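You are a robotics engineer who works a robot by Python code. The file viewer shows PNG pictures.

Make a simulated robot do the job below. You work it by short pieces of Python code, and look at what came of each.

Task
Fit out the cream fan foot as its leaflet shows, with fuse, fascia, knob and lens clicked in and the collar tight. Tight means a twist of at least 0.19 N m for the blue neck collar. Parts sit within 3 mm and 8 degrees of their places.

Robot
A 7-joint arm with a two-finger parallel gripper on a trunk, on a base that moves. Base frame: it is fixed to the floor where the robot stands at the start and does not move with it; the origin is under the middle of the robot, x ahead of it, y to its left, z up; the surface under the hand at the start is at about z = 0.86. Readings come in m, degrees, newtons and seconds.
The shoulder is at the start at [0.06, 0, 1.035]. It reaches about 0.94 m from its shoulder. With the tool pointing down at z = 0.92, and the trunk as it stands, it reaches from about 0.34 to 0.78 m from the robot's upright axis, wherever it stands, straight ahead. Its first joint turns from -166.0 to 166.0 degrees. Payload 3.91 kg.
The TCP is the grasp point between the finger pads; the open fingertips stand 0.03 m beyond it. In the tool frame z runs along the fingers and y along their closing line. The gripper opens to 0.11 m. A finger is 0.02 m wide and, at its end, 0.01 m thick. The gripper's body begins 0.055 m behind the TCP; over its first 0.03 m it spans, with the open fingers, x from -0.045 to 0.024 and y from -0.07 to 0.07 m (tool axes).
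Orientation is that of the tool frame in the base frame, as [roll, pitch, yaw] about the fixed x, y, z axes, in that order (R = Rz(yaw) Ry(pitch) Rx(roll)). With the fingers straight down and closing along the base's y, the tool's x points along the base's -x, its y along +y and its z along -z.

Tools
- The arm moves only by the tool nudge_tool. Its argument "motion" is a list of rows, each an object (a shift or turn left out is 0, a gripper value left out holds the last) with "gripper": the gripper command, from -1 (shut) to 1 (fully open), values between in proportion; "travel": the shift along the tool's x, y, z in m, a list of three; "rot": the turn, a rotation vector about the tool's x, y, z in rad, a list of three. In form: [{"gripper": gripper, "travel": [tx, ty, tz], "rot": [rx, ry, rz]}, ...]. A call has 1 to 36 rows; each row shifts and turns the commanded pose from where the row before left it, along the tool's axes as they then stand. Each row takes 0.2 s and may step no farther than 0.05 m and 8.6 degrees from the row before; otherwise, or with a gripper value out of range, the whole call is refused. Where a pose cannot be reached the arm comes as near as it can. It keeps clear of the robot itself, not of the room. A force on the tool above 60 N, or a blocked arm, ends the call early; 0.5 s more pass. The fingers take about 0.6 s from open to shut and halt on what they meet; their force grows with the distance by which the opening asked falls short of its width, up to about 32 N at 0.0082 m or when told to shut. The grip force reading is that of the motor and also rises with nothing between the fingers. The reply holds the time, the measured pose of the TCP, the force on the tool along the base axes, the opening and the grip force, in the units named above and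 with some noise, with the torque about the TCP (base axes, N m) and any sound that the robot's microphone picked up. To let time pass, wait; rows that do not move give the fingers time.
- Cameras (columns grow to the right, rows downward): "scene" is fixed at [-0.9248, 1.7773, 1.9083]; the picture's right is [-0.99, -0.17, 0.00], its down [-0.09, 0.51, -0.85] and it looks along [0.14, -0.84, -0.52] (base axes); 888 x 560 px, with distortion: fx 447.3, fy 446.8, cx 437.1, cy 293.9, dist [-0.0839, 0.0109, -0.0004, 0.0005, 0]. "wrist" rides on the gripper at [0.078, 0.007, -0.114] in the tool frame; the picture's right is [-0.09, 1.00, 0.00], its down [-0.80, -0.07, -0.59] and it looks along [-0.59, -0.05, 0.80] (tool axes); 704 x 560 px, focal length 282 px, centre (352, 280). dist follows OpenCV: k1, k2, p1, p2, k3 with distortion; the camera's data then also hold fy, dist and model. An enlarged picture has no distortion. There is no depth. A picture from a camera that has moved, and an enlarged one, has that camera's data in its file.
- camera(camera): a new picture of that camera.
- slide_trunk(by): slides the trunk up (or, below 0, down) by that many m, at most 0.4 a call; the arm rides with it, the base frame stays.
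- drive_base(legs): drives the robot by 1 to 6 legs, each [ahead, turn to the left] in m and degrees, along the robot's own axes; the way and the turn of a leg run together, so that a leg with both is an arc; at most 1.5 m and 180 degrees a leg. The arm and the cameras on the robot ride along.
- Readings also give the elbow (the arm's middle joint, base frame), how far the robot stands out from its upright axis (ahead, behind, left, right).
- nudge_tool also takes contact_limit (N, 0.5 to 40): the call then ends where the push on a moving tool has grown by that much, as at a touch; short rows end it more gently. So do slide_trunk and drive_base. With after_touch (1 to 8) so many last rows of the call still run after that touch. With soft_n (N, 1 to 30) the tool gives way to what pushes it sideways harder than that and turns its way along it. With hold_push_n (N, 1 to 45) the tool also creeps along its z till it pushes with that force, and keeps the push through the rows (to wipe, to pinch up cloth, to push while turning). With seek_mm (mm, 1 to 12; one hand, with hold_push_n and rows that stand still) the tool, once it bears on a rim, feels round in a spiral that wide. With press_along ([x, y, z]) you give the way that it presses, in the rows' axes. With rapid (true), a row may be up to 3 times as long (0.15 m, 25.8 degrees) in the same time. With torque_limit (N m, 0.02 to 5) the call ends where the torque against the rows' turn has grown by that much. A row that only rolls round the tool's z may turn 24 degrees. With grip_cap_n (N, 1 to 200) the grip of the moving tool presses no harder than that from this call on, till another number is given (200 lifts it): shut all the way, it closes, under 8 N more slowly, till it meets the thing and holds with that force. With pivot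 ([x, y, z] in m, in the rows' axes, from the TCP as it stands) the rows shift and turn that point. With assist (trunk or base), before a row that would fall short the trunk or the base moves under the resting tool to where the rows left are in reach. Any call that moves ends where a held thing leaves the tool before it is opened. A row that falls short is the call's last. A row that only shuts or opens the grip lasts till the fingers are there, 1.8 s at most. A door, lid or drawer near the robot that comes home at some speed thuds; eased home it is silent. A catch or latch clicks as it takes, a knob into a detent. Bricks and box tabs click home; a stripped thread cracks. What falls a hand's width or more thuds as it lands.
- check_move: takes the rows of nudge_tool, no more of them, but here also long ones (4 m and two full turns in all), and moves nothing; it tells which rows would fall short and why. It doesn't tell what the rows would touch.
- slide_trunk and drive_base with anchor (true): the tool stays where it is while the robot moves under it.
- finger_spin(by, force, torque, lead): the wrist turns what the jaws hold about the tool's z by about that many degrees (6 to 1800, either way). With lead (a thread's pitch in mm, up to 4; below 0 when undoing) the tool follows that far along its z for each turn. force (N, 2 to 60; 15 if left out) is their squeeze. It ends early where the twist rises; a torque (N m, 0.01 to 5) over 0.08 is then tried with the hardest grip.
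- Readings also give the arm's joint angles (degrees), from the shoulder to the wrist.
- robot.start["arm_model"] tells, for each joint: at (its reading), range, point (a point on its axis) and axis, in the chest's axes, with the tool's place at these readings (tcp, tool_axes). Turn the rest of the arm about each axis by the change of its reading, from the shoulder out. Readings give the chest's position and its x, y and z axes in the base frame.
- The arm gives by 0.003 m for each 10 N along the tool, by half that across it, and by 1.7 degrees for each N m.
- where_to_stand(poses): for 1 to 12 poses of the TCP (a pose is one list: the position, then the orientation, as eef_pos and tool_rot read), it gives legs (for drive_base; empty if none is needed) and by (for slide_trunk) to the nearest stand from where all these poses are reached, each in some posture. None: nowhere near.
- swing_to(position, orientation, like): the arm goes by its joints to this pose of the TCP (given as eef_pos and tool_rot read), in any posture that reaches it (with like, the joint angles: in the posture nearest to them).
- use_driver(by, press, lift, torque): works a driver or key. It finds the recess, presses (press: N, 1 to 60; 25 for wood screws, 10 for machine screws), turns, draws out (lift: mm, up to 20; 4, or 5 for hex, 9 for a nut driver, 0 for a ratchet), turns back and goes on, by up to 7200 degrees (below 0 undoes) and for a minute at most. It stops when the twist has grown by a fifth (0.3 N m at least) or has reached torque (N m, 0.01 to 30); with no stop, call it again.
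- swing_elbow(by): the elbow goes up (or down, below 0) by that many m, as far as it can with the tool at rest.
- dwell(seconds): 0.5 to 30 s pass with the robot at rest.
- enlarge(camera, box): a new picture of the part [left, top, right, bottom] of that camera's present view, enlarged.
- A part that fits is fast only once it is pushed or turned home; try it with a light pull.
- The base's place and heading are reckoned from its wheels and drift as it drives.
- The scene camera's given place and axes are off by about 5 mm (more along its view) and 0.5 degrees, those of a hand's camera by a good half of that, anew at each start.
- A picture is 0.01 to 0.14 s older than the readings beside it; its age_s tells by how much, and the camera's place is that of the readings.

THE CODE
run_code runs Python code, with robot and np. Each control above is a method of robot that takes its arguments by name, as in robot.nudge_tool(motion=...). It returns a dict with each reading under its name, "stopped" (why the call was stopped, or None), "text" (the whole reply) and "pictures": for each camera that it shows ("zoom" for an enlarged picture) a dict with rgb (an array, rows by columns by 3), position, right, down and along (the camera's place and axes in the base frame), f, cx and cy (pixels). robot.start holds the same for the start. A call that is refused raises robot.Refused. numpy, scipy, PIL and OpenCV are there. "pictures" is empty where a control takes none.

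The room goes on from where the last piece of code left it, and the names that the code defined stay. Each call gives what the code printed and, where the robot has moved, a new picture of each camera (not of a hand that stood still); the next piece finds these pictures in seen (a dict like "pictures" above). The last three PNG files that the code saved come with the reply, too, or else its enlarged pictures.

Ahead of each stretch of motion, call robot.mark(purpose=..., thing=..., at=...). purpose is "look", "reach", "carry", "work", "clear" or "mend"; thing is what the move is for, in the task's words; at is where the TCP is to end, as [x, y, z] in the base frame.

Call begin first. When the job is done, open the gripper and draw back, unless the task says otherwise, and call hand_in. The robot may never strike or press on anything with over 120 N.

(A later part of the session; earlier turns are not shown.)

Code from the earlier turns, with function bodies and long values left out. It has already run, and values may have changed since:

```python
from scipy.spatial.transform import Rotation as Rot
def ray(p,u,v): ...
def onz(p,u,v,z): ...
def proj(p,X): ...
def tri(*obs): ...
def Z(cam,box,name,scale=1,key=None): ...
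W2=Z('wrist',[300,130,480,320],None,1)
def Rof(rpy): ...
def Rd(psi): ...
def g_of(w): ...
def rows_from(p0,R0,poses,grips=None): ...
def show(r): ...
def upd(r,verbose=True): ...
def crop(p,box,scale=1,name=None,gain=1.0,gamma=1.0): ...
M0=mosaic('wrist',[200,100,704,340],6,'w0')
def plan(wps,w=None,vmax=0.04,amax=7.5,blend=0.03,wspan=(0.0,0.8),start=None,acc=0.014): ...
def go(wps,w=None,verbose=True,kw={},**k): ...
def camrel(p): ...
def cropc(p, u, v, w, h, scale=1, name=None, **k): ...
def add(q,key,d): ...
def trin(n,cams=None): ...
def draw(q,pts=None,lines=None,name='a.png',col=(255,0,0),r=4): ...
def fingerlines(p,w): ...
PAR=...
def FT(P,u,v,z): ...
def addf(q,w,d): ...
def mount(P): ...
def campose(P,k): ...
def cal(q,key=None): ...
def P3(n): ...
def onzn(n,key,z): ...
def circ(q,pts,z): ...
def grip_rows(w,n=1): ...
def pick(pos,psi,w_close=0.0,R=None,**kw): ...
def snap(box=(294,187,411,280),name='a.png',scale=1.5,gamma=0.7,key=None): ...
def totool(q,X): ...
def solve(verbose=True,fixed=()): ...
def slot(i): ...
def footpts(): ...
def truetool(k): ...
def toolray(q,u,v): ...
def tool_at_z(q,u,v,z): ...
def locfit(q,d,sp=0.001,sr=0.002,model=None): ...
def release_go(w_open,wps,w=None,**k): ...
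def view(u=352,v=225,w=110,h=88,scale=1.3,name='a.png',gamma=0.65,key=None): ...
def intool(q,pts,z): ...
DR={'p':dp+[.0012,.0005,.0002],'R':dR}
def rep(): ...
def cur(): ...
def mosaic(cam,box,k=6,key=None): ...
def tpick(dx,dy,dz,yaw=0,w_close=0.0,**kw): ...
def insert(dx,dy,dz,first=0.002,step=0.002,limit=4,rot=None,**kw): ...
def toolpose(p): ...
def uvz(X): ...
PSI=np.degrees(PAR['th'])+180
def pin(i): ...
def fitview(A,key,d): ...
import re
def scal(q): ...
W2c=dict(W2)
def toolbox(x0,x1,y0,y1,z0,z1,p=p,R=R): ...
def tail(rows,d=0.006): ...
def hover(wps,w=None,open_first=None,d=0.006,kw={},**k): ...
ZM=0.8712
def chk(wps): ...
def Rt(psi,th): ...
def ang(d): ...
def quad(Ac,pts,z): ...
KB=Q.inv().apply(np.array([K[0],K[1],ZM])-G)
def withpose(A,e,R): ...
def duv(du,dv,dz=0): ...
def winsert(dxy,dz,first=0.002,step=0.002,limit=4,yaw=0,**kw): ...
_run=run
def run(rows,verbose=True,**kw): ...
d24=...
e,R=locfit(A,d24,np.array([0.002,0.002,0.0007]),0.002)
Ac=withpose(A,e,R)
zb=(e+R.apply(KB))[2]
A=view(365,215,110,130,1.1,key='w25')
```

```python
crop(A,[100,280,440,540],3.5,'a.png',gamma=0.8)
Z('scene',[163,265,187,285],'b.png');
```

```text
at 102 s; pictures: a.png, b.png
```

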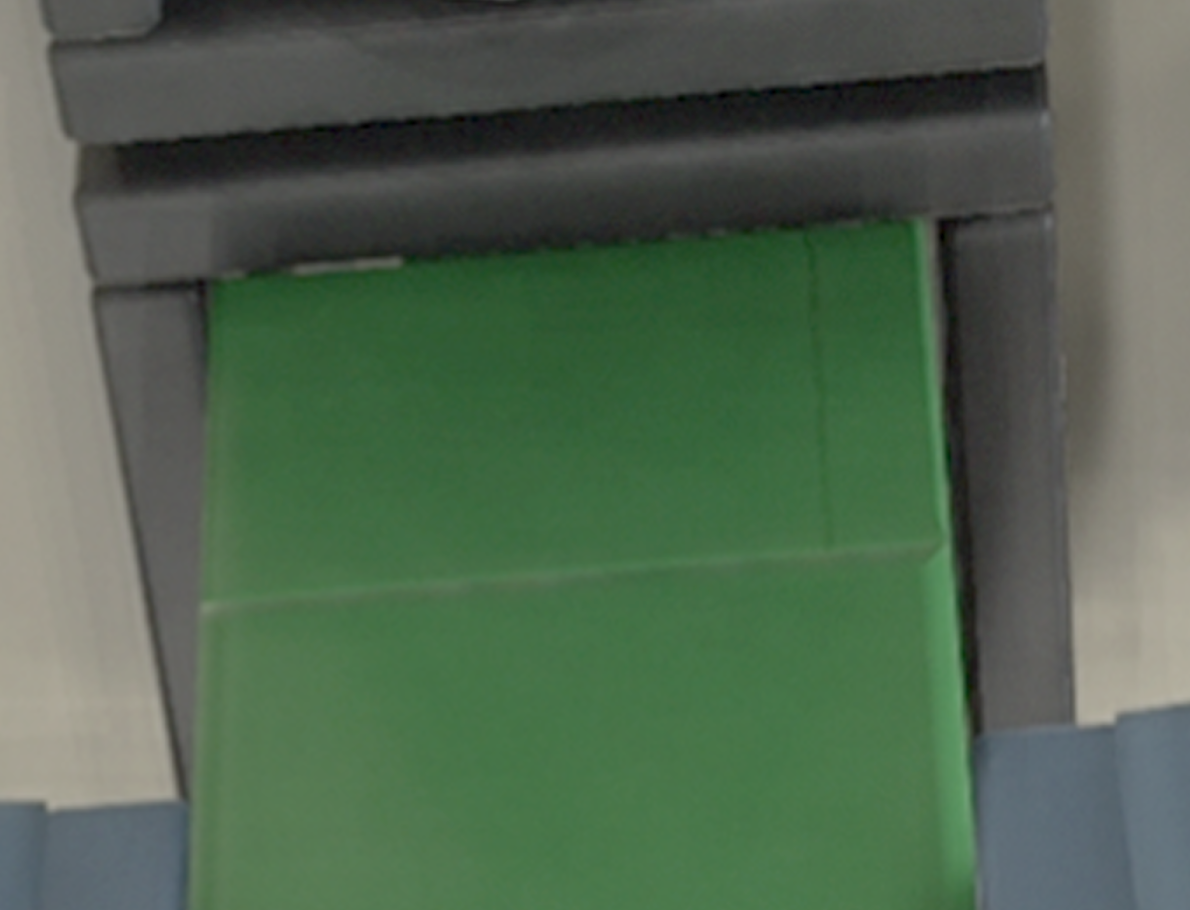

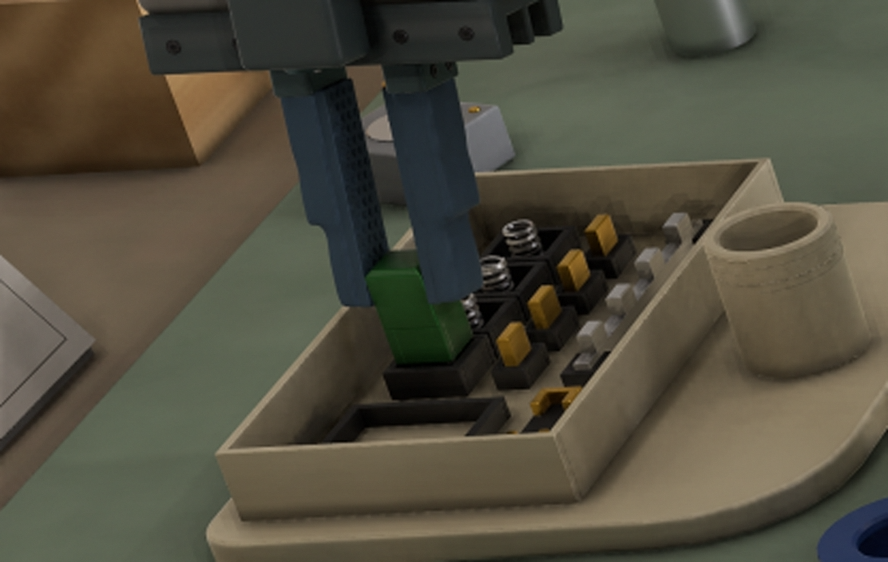

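```python
p,R=cur(); q=p+duv(.00045,-.0003,.001)
poses=[(q,R),(q,R)]+[(q-[0,0,.0015*(i+1)],R) for i in range(8)]
r=run(rows_from(p,R,poses),contact_limit=4); print('down',p[2]-cur()[0][2])
A=view(365,215,110,130,1.1,key='w25')
```

```text
clock: 104.8 | eef_pos: [0.598, 0.2197, 0.9368] | tool_rot: [-179.9, 14.1, -74.2] | ft_force: [-0.5, -0.1, 0.8] | torque: [-0.01, -0.03, 0.01] | gripper_width: 0.0168 | finger_force: 32.2 | joint angles: [-1.0, 41.4, 24.9, 85.9, -2.6, 54.2, -84.2] | joints allow a turn about the tool's z of: [290.0, -120.0] | stopped in row 10: the force on the tool changed by as much as was asked; the commanded pose now lies on the row's line, as far along as the tool got
  DR z from reading
  est-DR mm [-0.4  0.7  0.2] deg [ 0.09 -0.08 -0.2 ] DR [0.5983 0.2193 0.9368]
down 0.006124942130882993
at 105 s; pictures: scene, wrist, a.png
```

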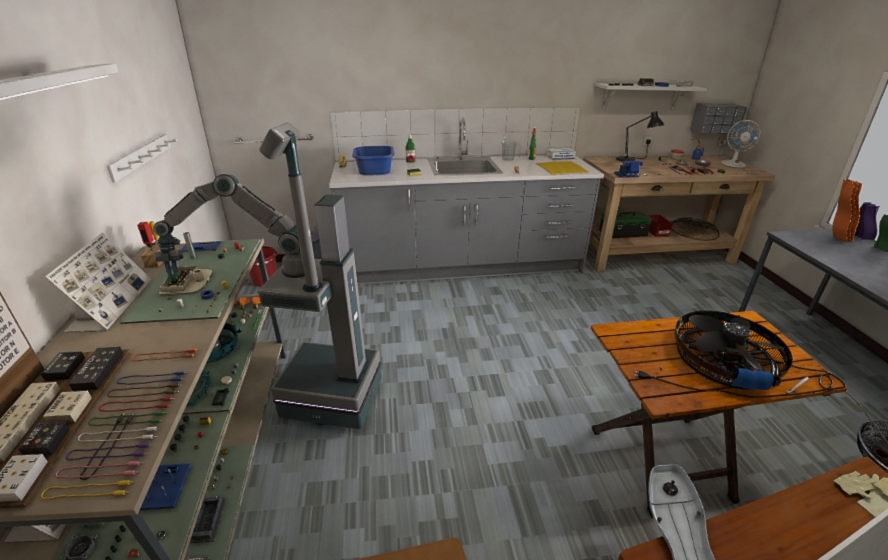

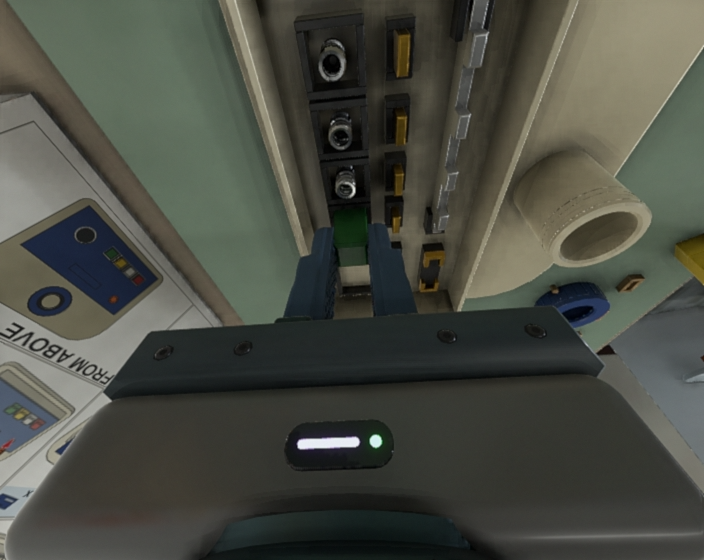

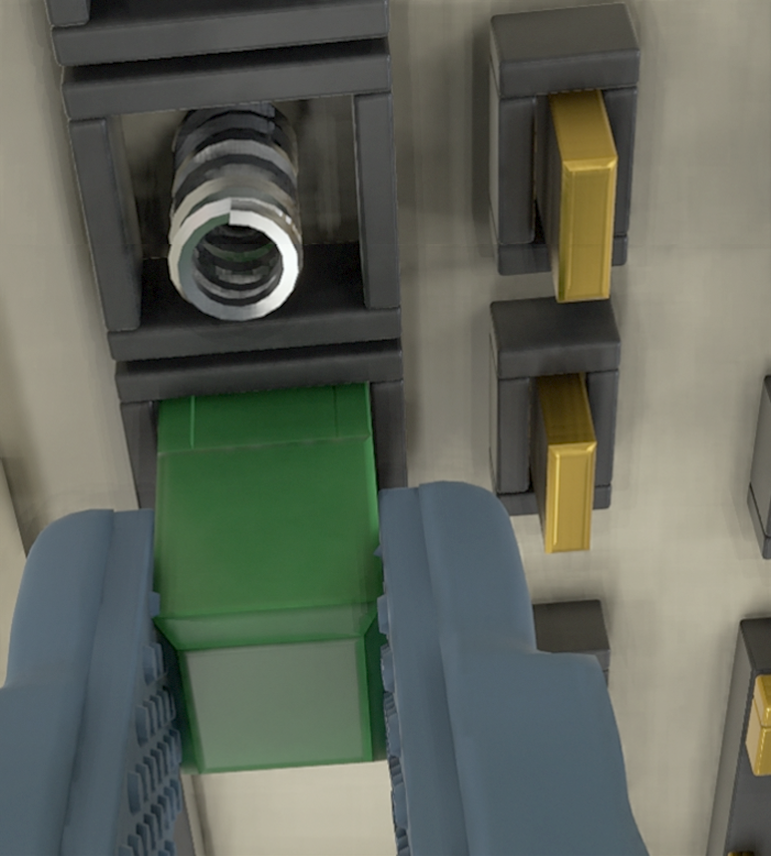

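```python
y=P3('yel'); p,R=cur()
robot.mark(purpose='reach',thing='yellow key',at=[y[0],y[1],0.922])
r=hover([(p+[0,0,.045],R),([y[0],y[1],0.985],Rd(320.5)),([y[0],y[1],0.946],Rd(320.5))],open_first=0.024,w=0.03,wspan=(0.3,0.7),blend=0.025)
A=view(352,220,110,88,1.3,key='w26')
Z('scene',[163,262,197,288],'b.png');
```

```text
clock: 108.7 | eef_pos: [0.3316, 0.2188, 0.9448] | tool_rot: [-179.9, 0.0, -39.6] | ft_force: [0.5, 0.4, 0.5] | torque: [0.02, 0.0, -0.02] | gripper_width: 0.0299 | finger_force: 0.0 | joint angles: [-5.6, 12.0, 36.0, 131.9, -11.0, 38.8, -90.7] | joints allow a turn about the tool's z of: [280.0, -140.0]
  est-DR mm [ 0.4  0.9 -0.5] deg [ 0.21  0.02 -0.14] DR [0.3318 0.2186 0.946 ]
at 109 s; pictures: scene, wrist, a.png, b.png
```

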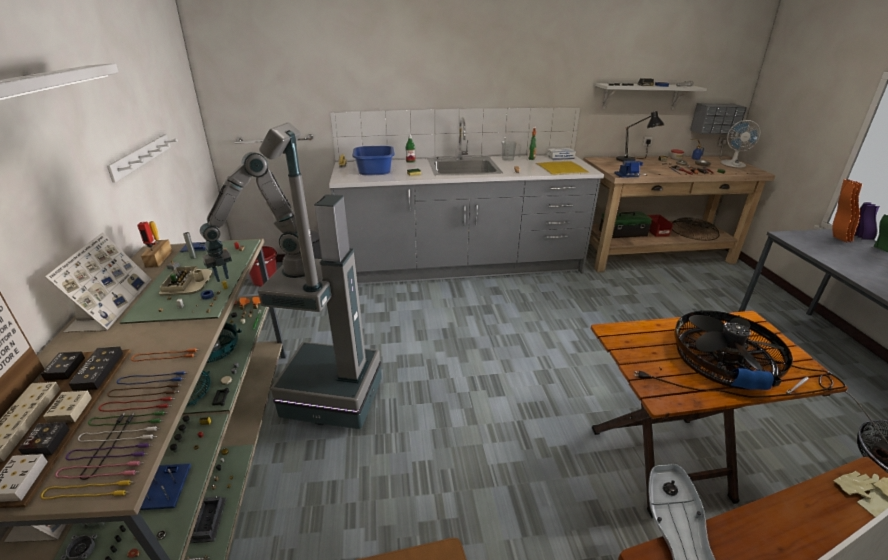

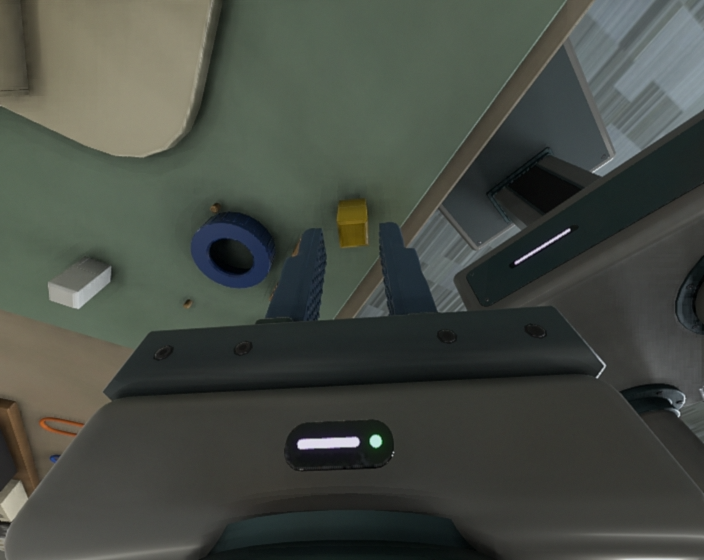

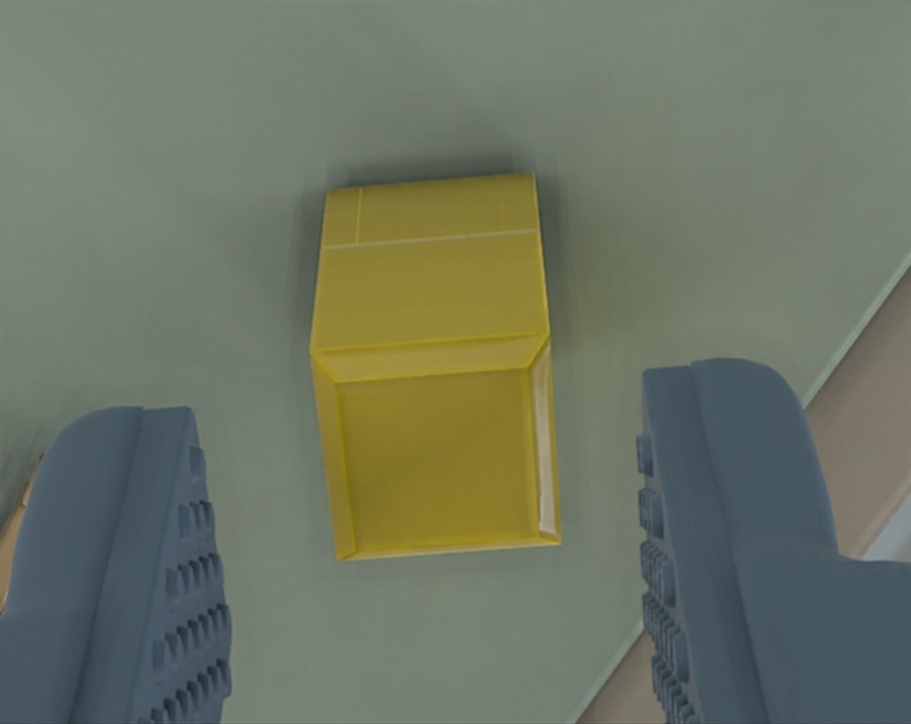

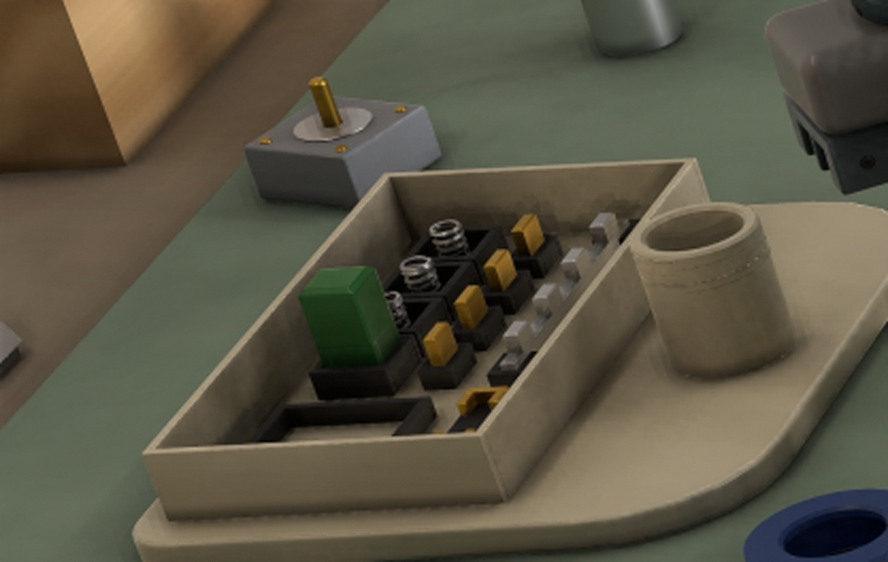

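```python
def pickkey(A,pts,psi0):
    c,L,an=quad(cal(A),pts,0.9037); a=np.mean(an); psi=psi0+((a-psi0+45)%90-45); print(c,L,an,psi)
    Q=Rd(psi); G=np.array([c[0],c[1],0.922])-Q.apply([0,-.0001,0])
    r=pick(G,None,0.0,R=Q); assert 0.015<r['gripper_width']<0.019
    return Q.inv().apply(np.array([c[0],c[1],ZM])-G)
KB=pickkey(A,[(310,350),(550,334),(562,545),(337,560)],320.5)
Q2=Rd(PSI); tgt=FT(PAR,2*PAR['pitch'],0,0.9015)-Q2.apply(KB)
p,R=cur()
robot.mark(purpose='carry',thing='yellow key',at=list(tgt-[0,0,.014]))
r=hover([(p+[0,0,.072],R),([tgt[0],tgt[1],.994],Q2),(tgt,Q2)],blend=0.025)
A=view(365,195,130,176,1.1,key='w27')
```

```text
[0.3301 0.219  0.9037] [18.03, 18.06, 18.0, 18.14] [-40.4, -39.5, -40.1, -39.4] 320.15
clock: 110.4 | eef_pos: [0.3304, 0.2198, 0.9213] | tool_rot: [-179.9, 0.1, -40.1] | ft_force: [0.4, -0.6, -0.4] | mean force: [0.21, -0.05, 0.3] | torque: [0.0, -0.03, -0.03] | gripper_width: 0.0172 | finger_force: 31.9 | joint angles: [-8.0, 15.2, 34.3, 133.3, -14.9, 34.9, -86.4] | joints allow a turn about the tool's z of: [340.0, -140.0]
  est-DR mm [ 0.6  1.3 -0.3] deg [ 0.1  -0.1  -0.36] DR [0.3301 0.2189 0.922 ]
  at [0.3301 0.2189 0.922 ] [-180.      0.    -39.85]
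clock: 113.9 | eef_pos: [0.6057, 0.2006, 0.9512] | tool_rot: [179.9, -0.1, -74.2] | ft_force: [-0.1, 0.0, 0.3] | torque: [0.05, 0.01, 0.0] | gripper_width: 0.0171 | finger_force: 31.3 | joint angles: [-6.1, 39.7, 21.6, 84.1, -15.9, 59.2, -74.4] | joints allow a turn about the tool's z of: [290.0, -120.0]
  est-DR mm [ 1.5  0.7 -0.4] deg [ 0.06 -0.08 -0.05] DR [0.6039 0.2004 0.9523]
at 114 s; pictures: scene, wrist, a.png
```

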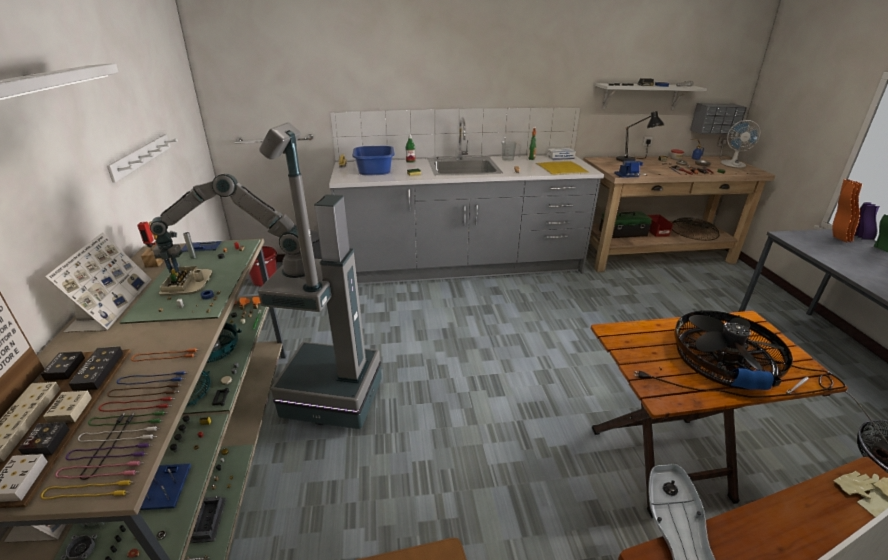

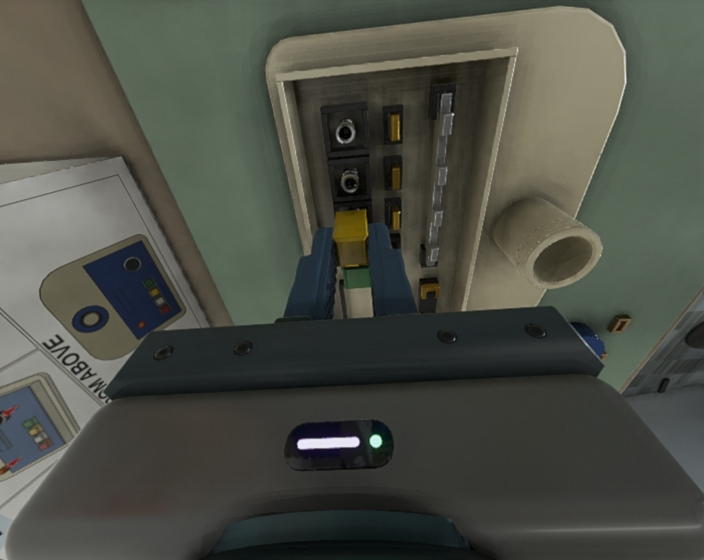

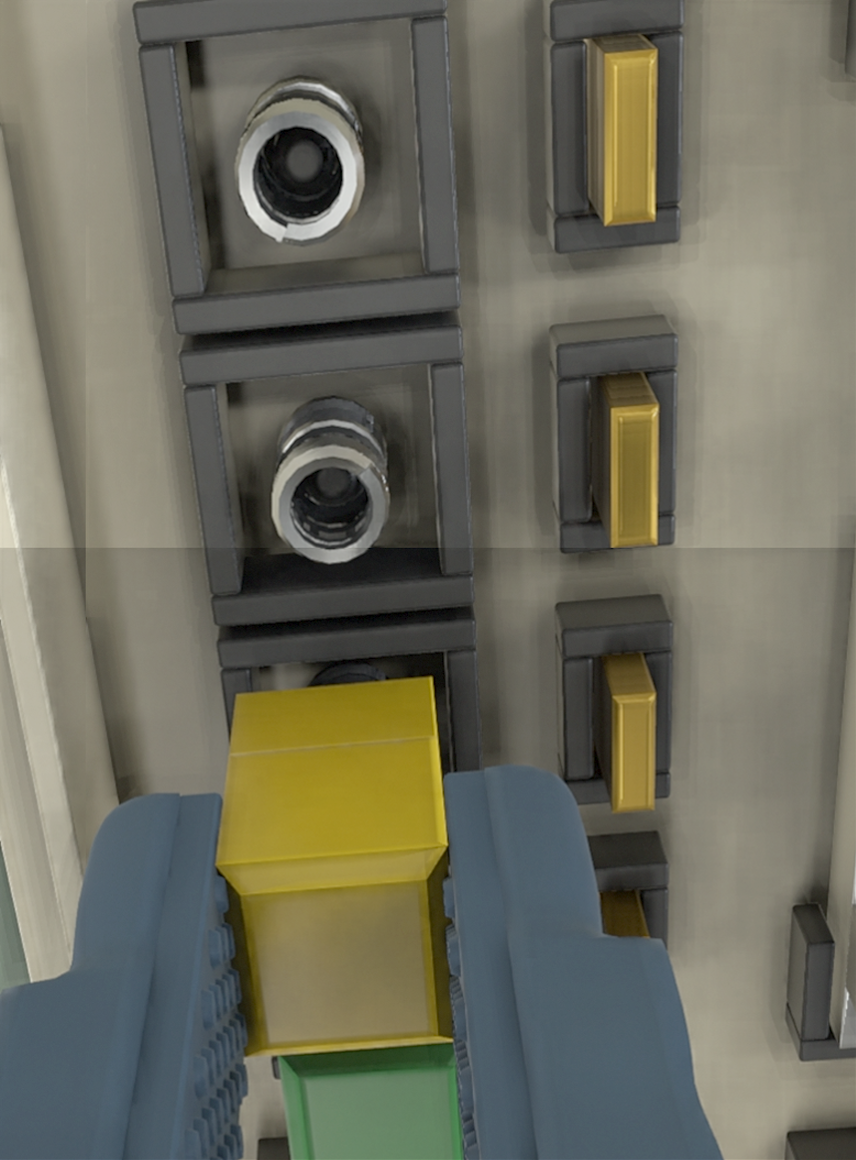

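```python
def keyoff(A,d,bot,i):
    e,R=locfit(A,d,np.array([0.002,0.002,0.0006]),0.002); Ac=withpose(A,e,R); zb=(e+R.apply(KB))[2]
    b=np.array([uvz(onz(Ac,u,v,zb)) for u,v in bot]); du=i*PAR['pitch']*1000-(b[:,0].mean()+9.0); dv=-b[:,1].mean()
    print('fit',e,'DR',cur()[0],'corners',b,'du,dv',round(du,2),round(dv,2),'above rim',round((zb-PAR['zk'])*1000,1)); return du/1000,dv/1000,zb-PAR['zk'],e
d27=dict(k0FL=(134,4),k0FR=(177,336),k0BR=(459,308),k1FL=(179,355),k1BL=(461,327),k1FR=(215,626),k1BR=(473,604),k2FL=(218,641),k2BL=(475,619),s0FR=(556,252),s0BR=(680,241),s1FL=(556,347),s1BL=(677,335),s1FR=(562,552),s1BR=(675,543),s2FL=(562,631),s2BL=(672,622),s2BR=(669,797))
du,dv,h,e=keyoff(A,d27,[(236,693),(433,677)],2)
assert abs(du)<.0025 and abs(dv)<.0025
r=winsert(duv(du,dv*0.85),h-0.0012,first=0.001,limit=4)
A=view(365,195,130,88,1.1,key='w28')
```

```text
locfit shift [ 1.4  0.1 -0.4  0.2  0.  -0.3] res [0.8 1.  0.5 0.4 0.5 0.3 0.5 0.6 0.7 0.3 0.4 0.5 0.3 0.5 0.6 0.1 0.2 0.5]
fit [0.6053 0.2005 0.9519] DR [0.6039 0.2004 0.9523] corners [[ 41.7  10.3 901.1]
 [ 41.8  -7.8 901.1]] du,dv 0.9 -1.25 above rim 7.2
clock: 115.0 | eef_pos: [0.6041, 0.2005, 0.9438] | tool_rot: [179.9, -0.1, -74.2] | ft_force: [0.4, -0.1, 0.4] | torque: [0.0, 0.01, 0.0] | gripper_width: 0.0171 | finger_force: 32.5 | joint angles: [-6.2, 39.9, 21.5, 84.8, -16.1, 58.3, -74.1] | joints allow a turn about the tool's z of: [290.0, -120.0]
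  est-DR mm [ 1.6  0.1 -1.2] deg [-0.02 -0.05 -0.19] DR [0.6026 0.201  0.9463]
  down mm 6.0
at 115 s; pictures: scene, wrist, a.png
```

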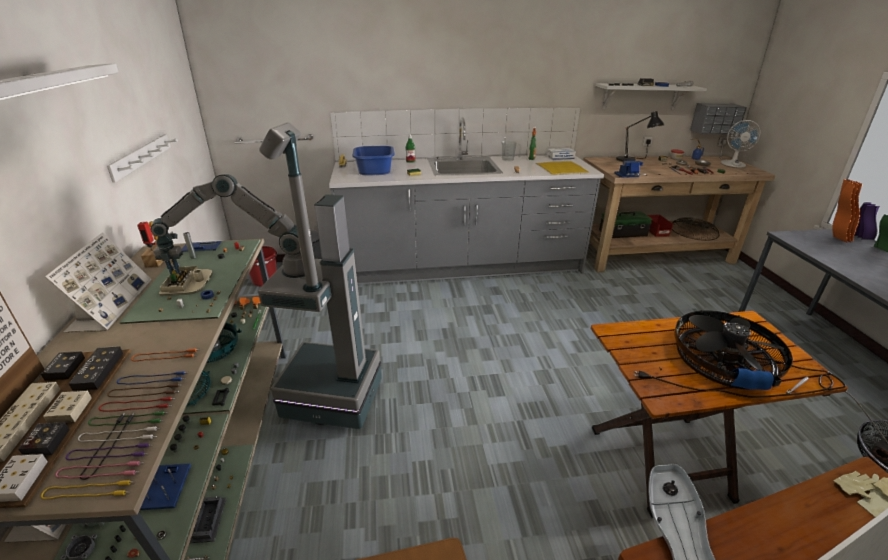

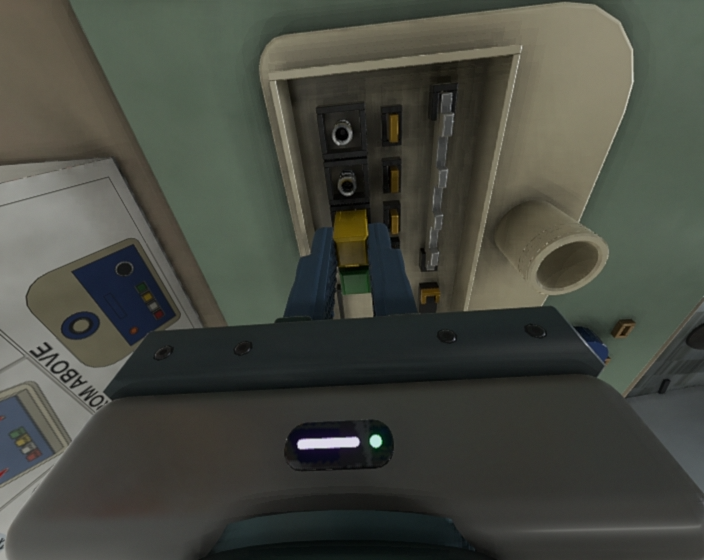

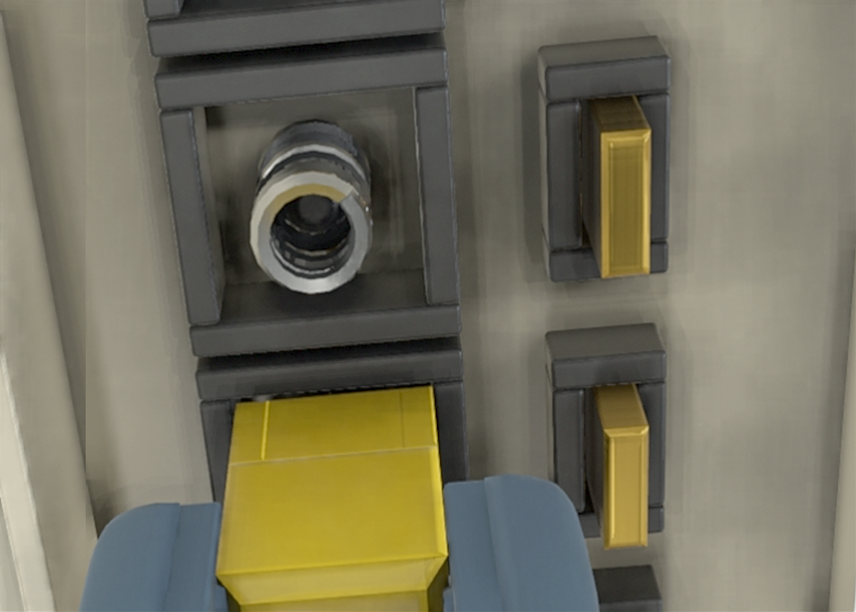

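```python
d28=dict(k0FR=(152,58),k0BR=(444,32),k1FL=(155,77),k1BL=(445,49),k1FR=(193,357),k1BR=(460,335),k2FL=(196,373),k2BL=(462,350),s1FL=(545,68),s1BL=(670,57),s1FR=(552,282),s1BR=(667,271),s2FL=(552,362),s2BL=(665,352),s2BR=(663,532))
du,dv,h,e=keyoff(A,d28,[(236,404),(433,387)],2)
```

```text
locfit shift [ 1.1 -0.3 -0.7  0.3  0.2  0.2] res [0.5 1.1 0.4 0.9 0.5 0.6 0.3 0.7 0.7 0.5 0.9 0.2 0.2 0.2 0.9]
fit [0.6036 0.2006 0.9456] DR [0.6026 0.201  0.9463] corners [[ 42.4   8.8 894.8]
 [ 42.4  -9.4 894.8]] du,dv 0.25 0.3 above rim 0.9
at 115 s; pictures: none, as the robot has not moved
```

```python
r=winsert(duv(.0002,.00025),0.0075,first=0.0,step=0.0015,limit=4)
assert r['went']>0.0055 and r['ft_force'][2]<4
DR['p'][:2]+=[0.0008,-0.0002]
w_=np.array([0.4394,0.3986]); p,R=cur()
robot.mark(purpose='reach',thing='white key',at=[w_[0],w_[1],0.922])
r=hover([(p+[0,0,.04],R),([w_[0],w_[1],0.978],Rd(285.3)),([w_[0],w_[1],0.946],Rd(285.3))],open_first=0.024,w=0.03,wspan=(0.3,0.7),blend=0.02)
A=view(352,220,110,88,1.3,key='w29')
```

```text
clock: 116.5 | eef_pos: [0.6038, 0.2015, 0.9373] | tool_rot: [179.9, -0.1, -74.3] | ft_force: [0.4, -1.5, 0.2] | torque: [-0.02, -0.03, 0.0] | gripper_width: 0.0171 | finger_force: 32.4 | joint angles: [-6.4, 40.5, 21.3, 85.1, -16.4, 57.5, -73.8] | joints allow a turn about the tool's z of: [290.0, -120.0]
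  est-DR mm [ 0.9  0.4 -0.7] deg [ 0.02 -0.13 -0.13] DR [0.6028 0.2012 0.9388]
  down mm 7.5
clock: 120.2 | eef_pos: [0.4396, 0.3976, 0.9444] | tool_rot: [-180.0, 0.1, -74.8] | ft_force: [0.5, 0.1, -0.1] | torque: [0.0, -0.02, 0.04] | gripper_width: 0.0299 | finger_force: 0.1 | joint angles: [-29.7, 36.4, 23.9, 91.9, -16.9, 55.3, -46.0] | joints allow a turn about the tool's z of: [270.0, -160.0]
  est-DR mm [ 0.8  0.4 -0.5] deg [ 0.16  0.03 -0.21] DR [0.4394 0.3986 0.946 ]
at 120 s; pictures: scene, wrist, a.png
```

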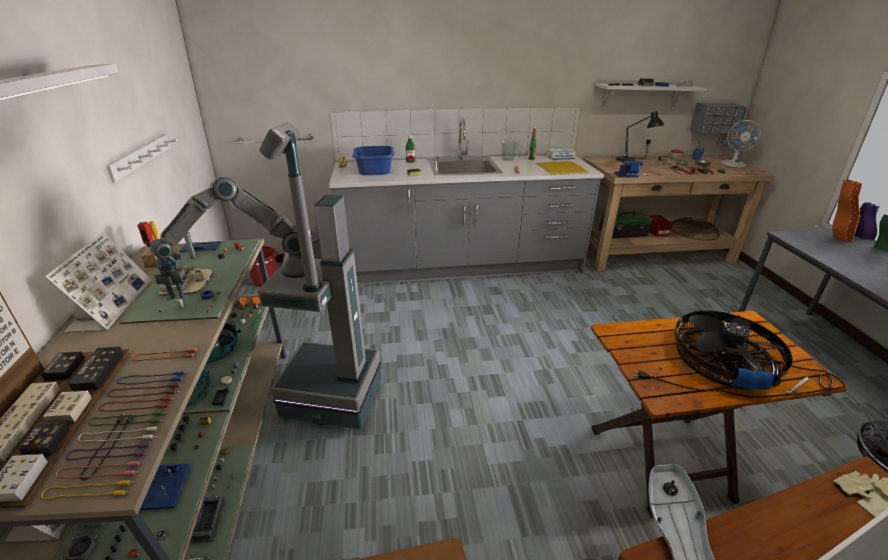

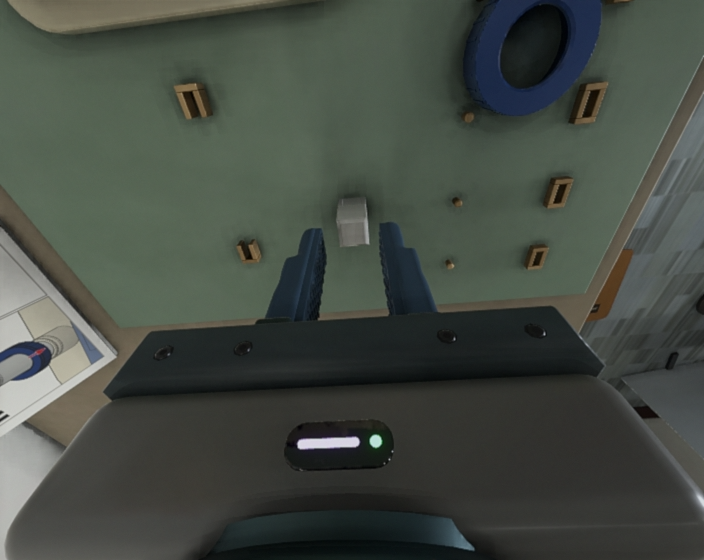

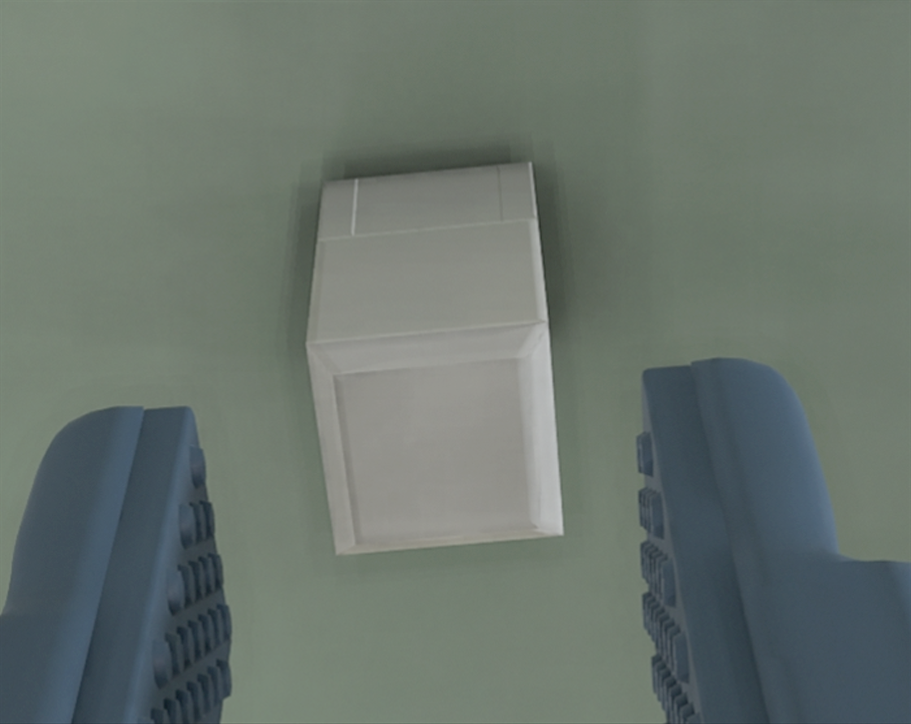

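```python
KB=pickkey(A,[(306,343),(548,320),(564,535),(337,555)],285.3)
Q2=Rd(PSI); tgt=FT(PAR,1*PAR['pitch'],0,0.9015)-Q2.apply(KB)
p,R=cur()
robot.mark(purpose='carry',thing='white key',at=list(tgt-[0,0,.014]))
r=hover([(p+[0,0,.07],R),([tgt[0],tgt[1],.992],Q2),(tgt,Q2)],blend=0.02)
A=view(365,195,130,110,1.1,key='w30')
```

```text
[0.4385 0.3991 0.9037] [18.17, 18.3, 18.15, 18.28] [16.2, 16.2, 16.1, 16.2] 286.175
clock: 121.7 | eef_pos: [0.4385, 0.4003, 0.9202] | tool_rot: [179.9, 0.0, -74.0] | ft_force: [-1.0, 0.3, -0.3] | mean force: [0.11, -0.03, -0.23] | torque: [-0.01, 0.01, -0.02] | gripper_width: 0.0169 | finger_force: 31.6 | joint angles: [-30.2, 38.3, 23.4, 93.0, -18.0, 52.5, -45.7] | joints allow a turn about the tool's z of: [270.0, -150.0]
  est-DR mm [-0.2  1.1 -1. ] deg [ 0.    0.03 -0.25] DR [0.4384 0.3991 0.922 ]
  at [0.4384 0.3991 0.922 ] [-180.       0.     -73.825]
clock: 125.4 | eef_pos: [0.6104, 0.173, 0.9494] | tool_rot: [179.9, 0.0, -74.0] | ft_force: [-0.2, 0.4, 0.7] | torque: [0.04, 0.04, -0.03] | gripper_width: 0.0169 | finger_force: 31.7 | joint angles: [-3.5, 39.5, 21.6, 84.7, -15.8, 58.9, -77.2] | joints allow a turn about the tool's z of: [300.0, -120.0]
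  est-DR mm [ 0.4 -1.  -1.6] deg [ 0.12  0.02 -0.  ] DR [0.6109 0.1756 0.9523]
at 126 s; pictures: scene, wrist, a.png
```

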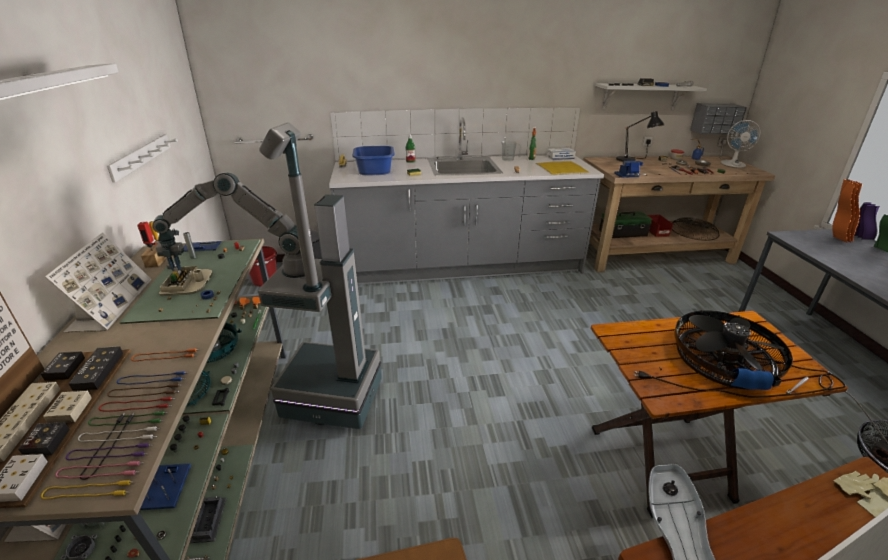

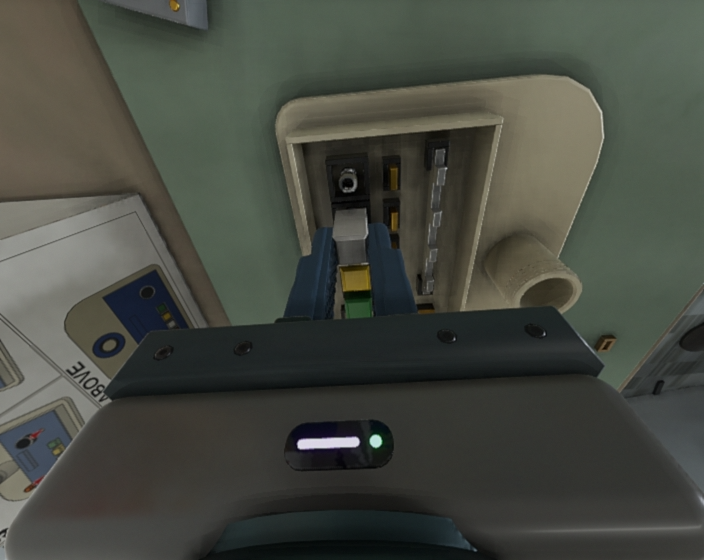

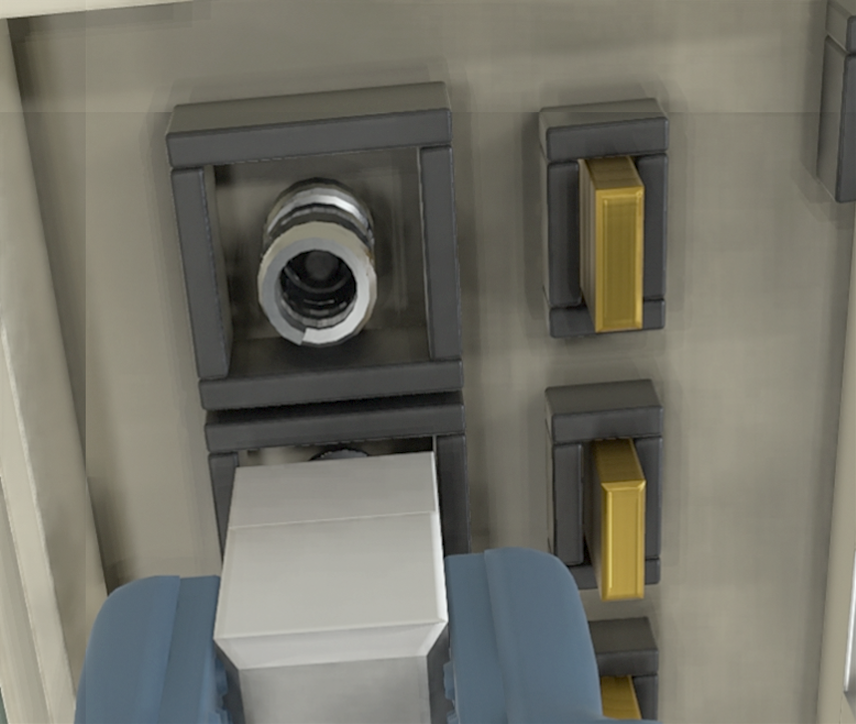

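```python
d30=dict(k0FL=(166,135),k0BL=(451,108),k0FR=(202,410),k0BR=(463,388),k1FL=(205,425),k1BL=(465,404),s0FL=(547,128),s0BL=(668,117),s0FR=(552,338),s0BR=(664,328),s1FL=(552,417),s1BL=(662,407),s1BR=(660,584))
du,dv,h,e=keyoff(A,d30,[(236,467),(433,451)],1)
assert abs(du)<.0025 and abs(dv)<.0025
r=winsert(duv(du*.8,dv*0.7),h-0.0014,first=0.001,limit=4)
A=view(365,195,130,88,1.1,key='w31')
```

```text
locfit shift [ 0.3  0.2 -1.6  0.5  0.4 -1.7] res [0.6 1.3 0.6 0.3 0.6 0.6 0.5 0.6 0.9 0.6 0.8 0.6 1.3]
fit [0.6112 0.1758 0.9507] DR [0.6109 0.1756 0.9523] corners [[ 15.5   9.2 899.9]
 [ 15.5  -8.9 899.9]] du,dv 1.33 -0.15 above rim 6.1
clock: 126.6 | eef_pos: [0.6111, 0.1764, 0.9449] | tool_rot: [179.9, 0.0, -74.0] | ft_force: [0.3, -1.4, -0.5] | torque: [-0.02, 0.04, 0.0] | gripper_width: 0.0169 | finger_force: 31.6 | joint angles: [-3.7, 39.7, 21.5, 85.1, -16.0, 58.4, -76.9] | joints allow a turn about the tool's z of: [300.0, -120.0]
  est-DR mm [ 0.6  0.1 -1.8] deg [0.05 0.05 0.14] DR [0.6105 0.1766 0.9476]
  down mm 4.7
at 127 s; pictures: scene, wrist, a.png
```

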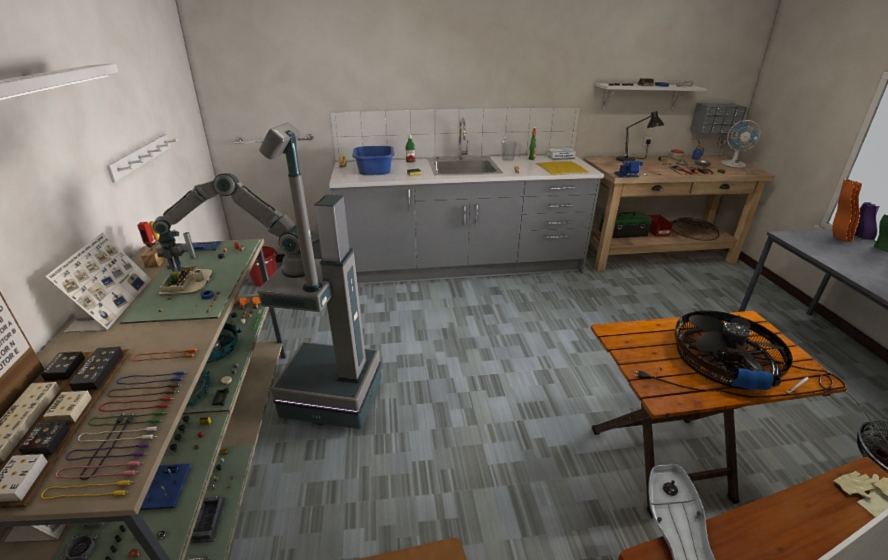

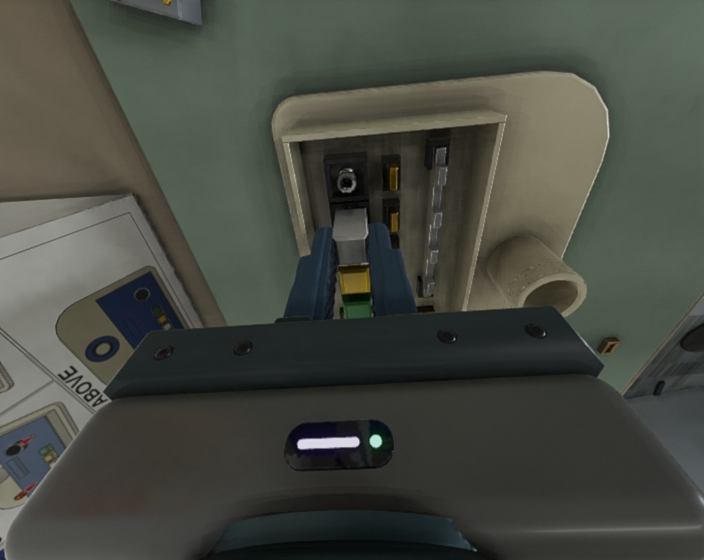

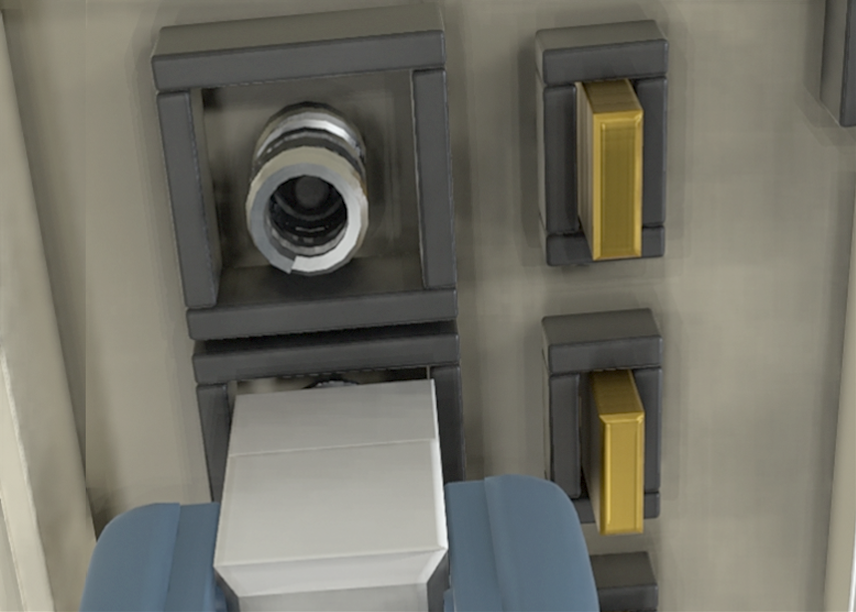

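```python
d31=dict(k0FL=(151,58),k0BL=(444,29),k0FR=(190,341),k0BR=(457,319),k1FL=(193,356),k1BL=(459,334),s0FL=(542,50),s0BL=(668,38),s0FR=(548,266),s0BR=(664,256),s1FL=(548,345),s1BL=(662,336),s1BR=(659,518))
du,dv,h,e=keyoff(A,d31,[(236,395),(433,379)],1)
assert abs(du)<.001 and abs(dv)<.001
r=winsert(duv(du*.7,dv*.9),h+0.0065,first=0.0,step=0.0015,limit=4)
assert r['went']>h+0.004 and r['ft_force'][2]<4
DR['p'][2]-=0.001
for pts in [[(223,211),(245,190),(271,213),(252,238)]]:
    print(quad(W2c,pts,0.9037))
add(W2,'w0',dict(redA=(221,216),redB=(242,176),redC=(272,192),redD=(253,238)))
crop(M0,[780,330,1120,720],2.5,'a.png',gamma=0.7);
```

```text
locfit shift [-0.4  0.5 -1.4  0.2  0.3 -1. ] res [0.4 1.5 0.8 1.  0.4 0.4 0.6 0.9 0.9 0.8 0.5 0.3 1.4]
fit [0.6102 0.1771 0.9462] DR [0.6105 0.1766 0.9476] corners [[ 17.1   8.5 895.4]
 [ 17.1  -9.6 895.4]] du,dv -0.27 0.55 above rim 1.6
clock: 128.5 | eef_pos: [0.611, 0.1756, 0.9433] | tool_rot: [179.9, 0.0, -74.0] | ft_force: [0.6, 0.4, 0.3] | torque: [-0.01, 0.0, -0.01] | gripper_width: 0.0169 | finger_force: 31.4 | joint angles: [-3.6, 39.9, 21.5, 85.2, -16.0, 58.1, -76.9] | joints allow a turn about the tool's z of: [300.0, -120.0] | stopped in row 7: the force on the tool changed by as much as was asked; the commanded pose now lies on the row's line, as far along as the tool got
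  DR z from reading
  est-DR mm [-0.4  0.1  0. ] deg [0.04 0.1  0.05] DR [0.6111 0.1765 0.9437]
  down mm 3.9
Traceback (most recent call last):
  File "code70", line 6, in <module>
    assert r['went']>h+0.004 and r['ft_force'][2]<4
           ^^^^^^^^^^^^^^^^^^^^^^^^^^^^^^^^^^^^^^^^
AssertionError
at 128 s; pictures: scene, wrist
```

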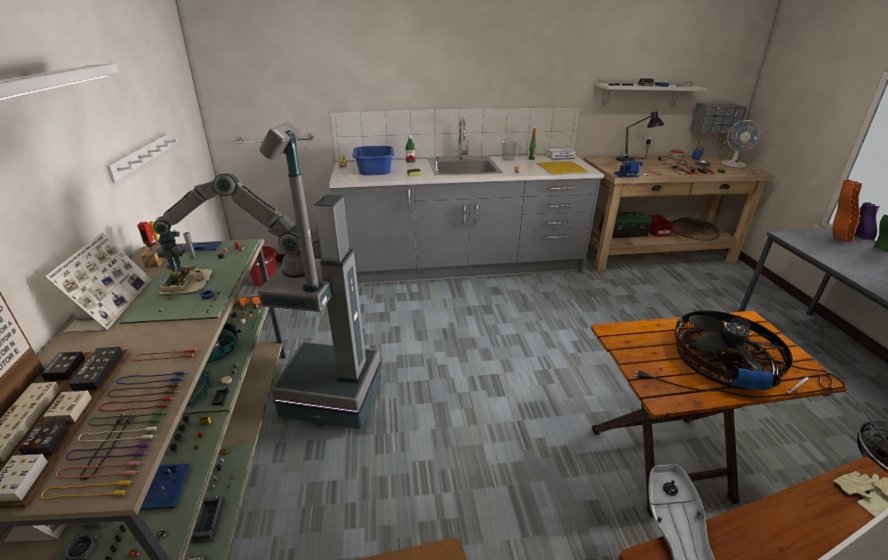

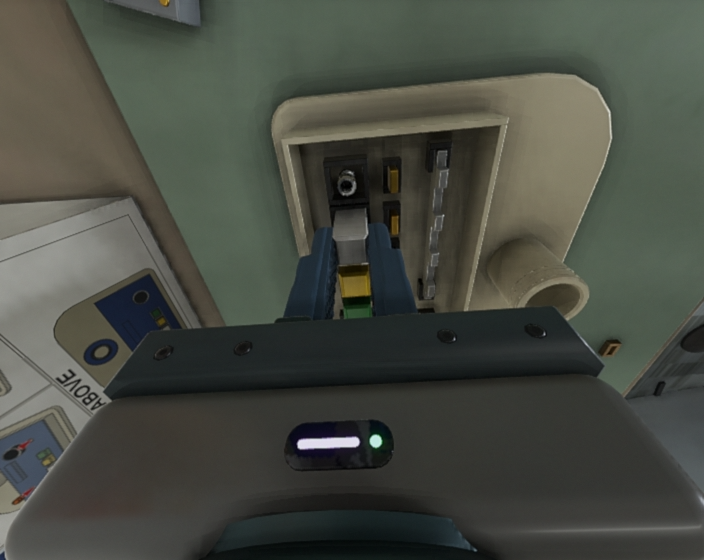

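```python
A=view(365,195,130,88,1.1,key='w32')
crop(A,[170,320,490,480],3.5,'b.png',gamma=0.8);
```

```text
at 128 s; pictures: a.png, b.png
```

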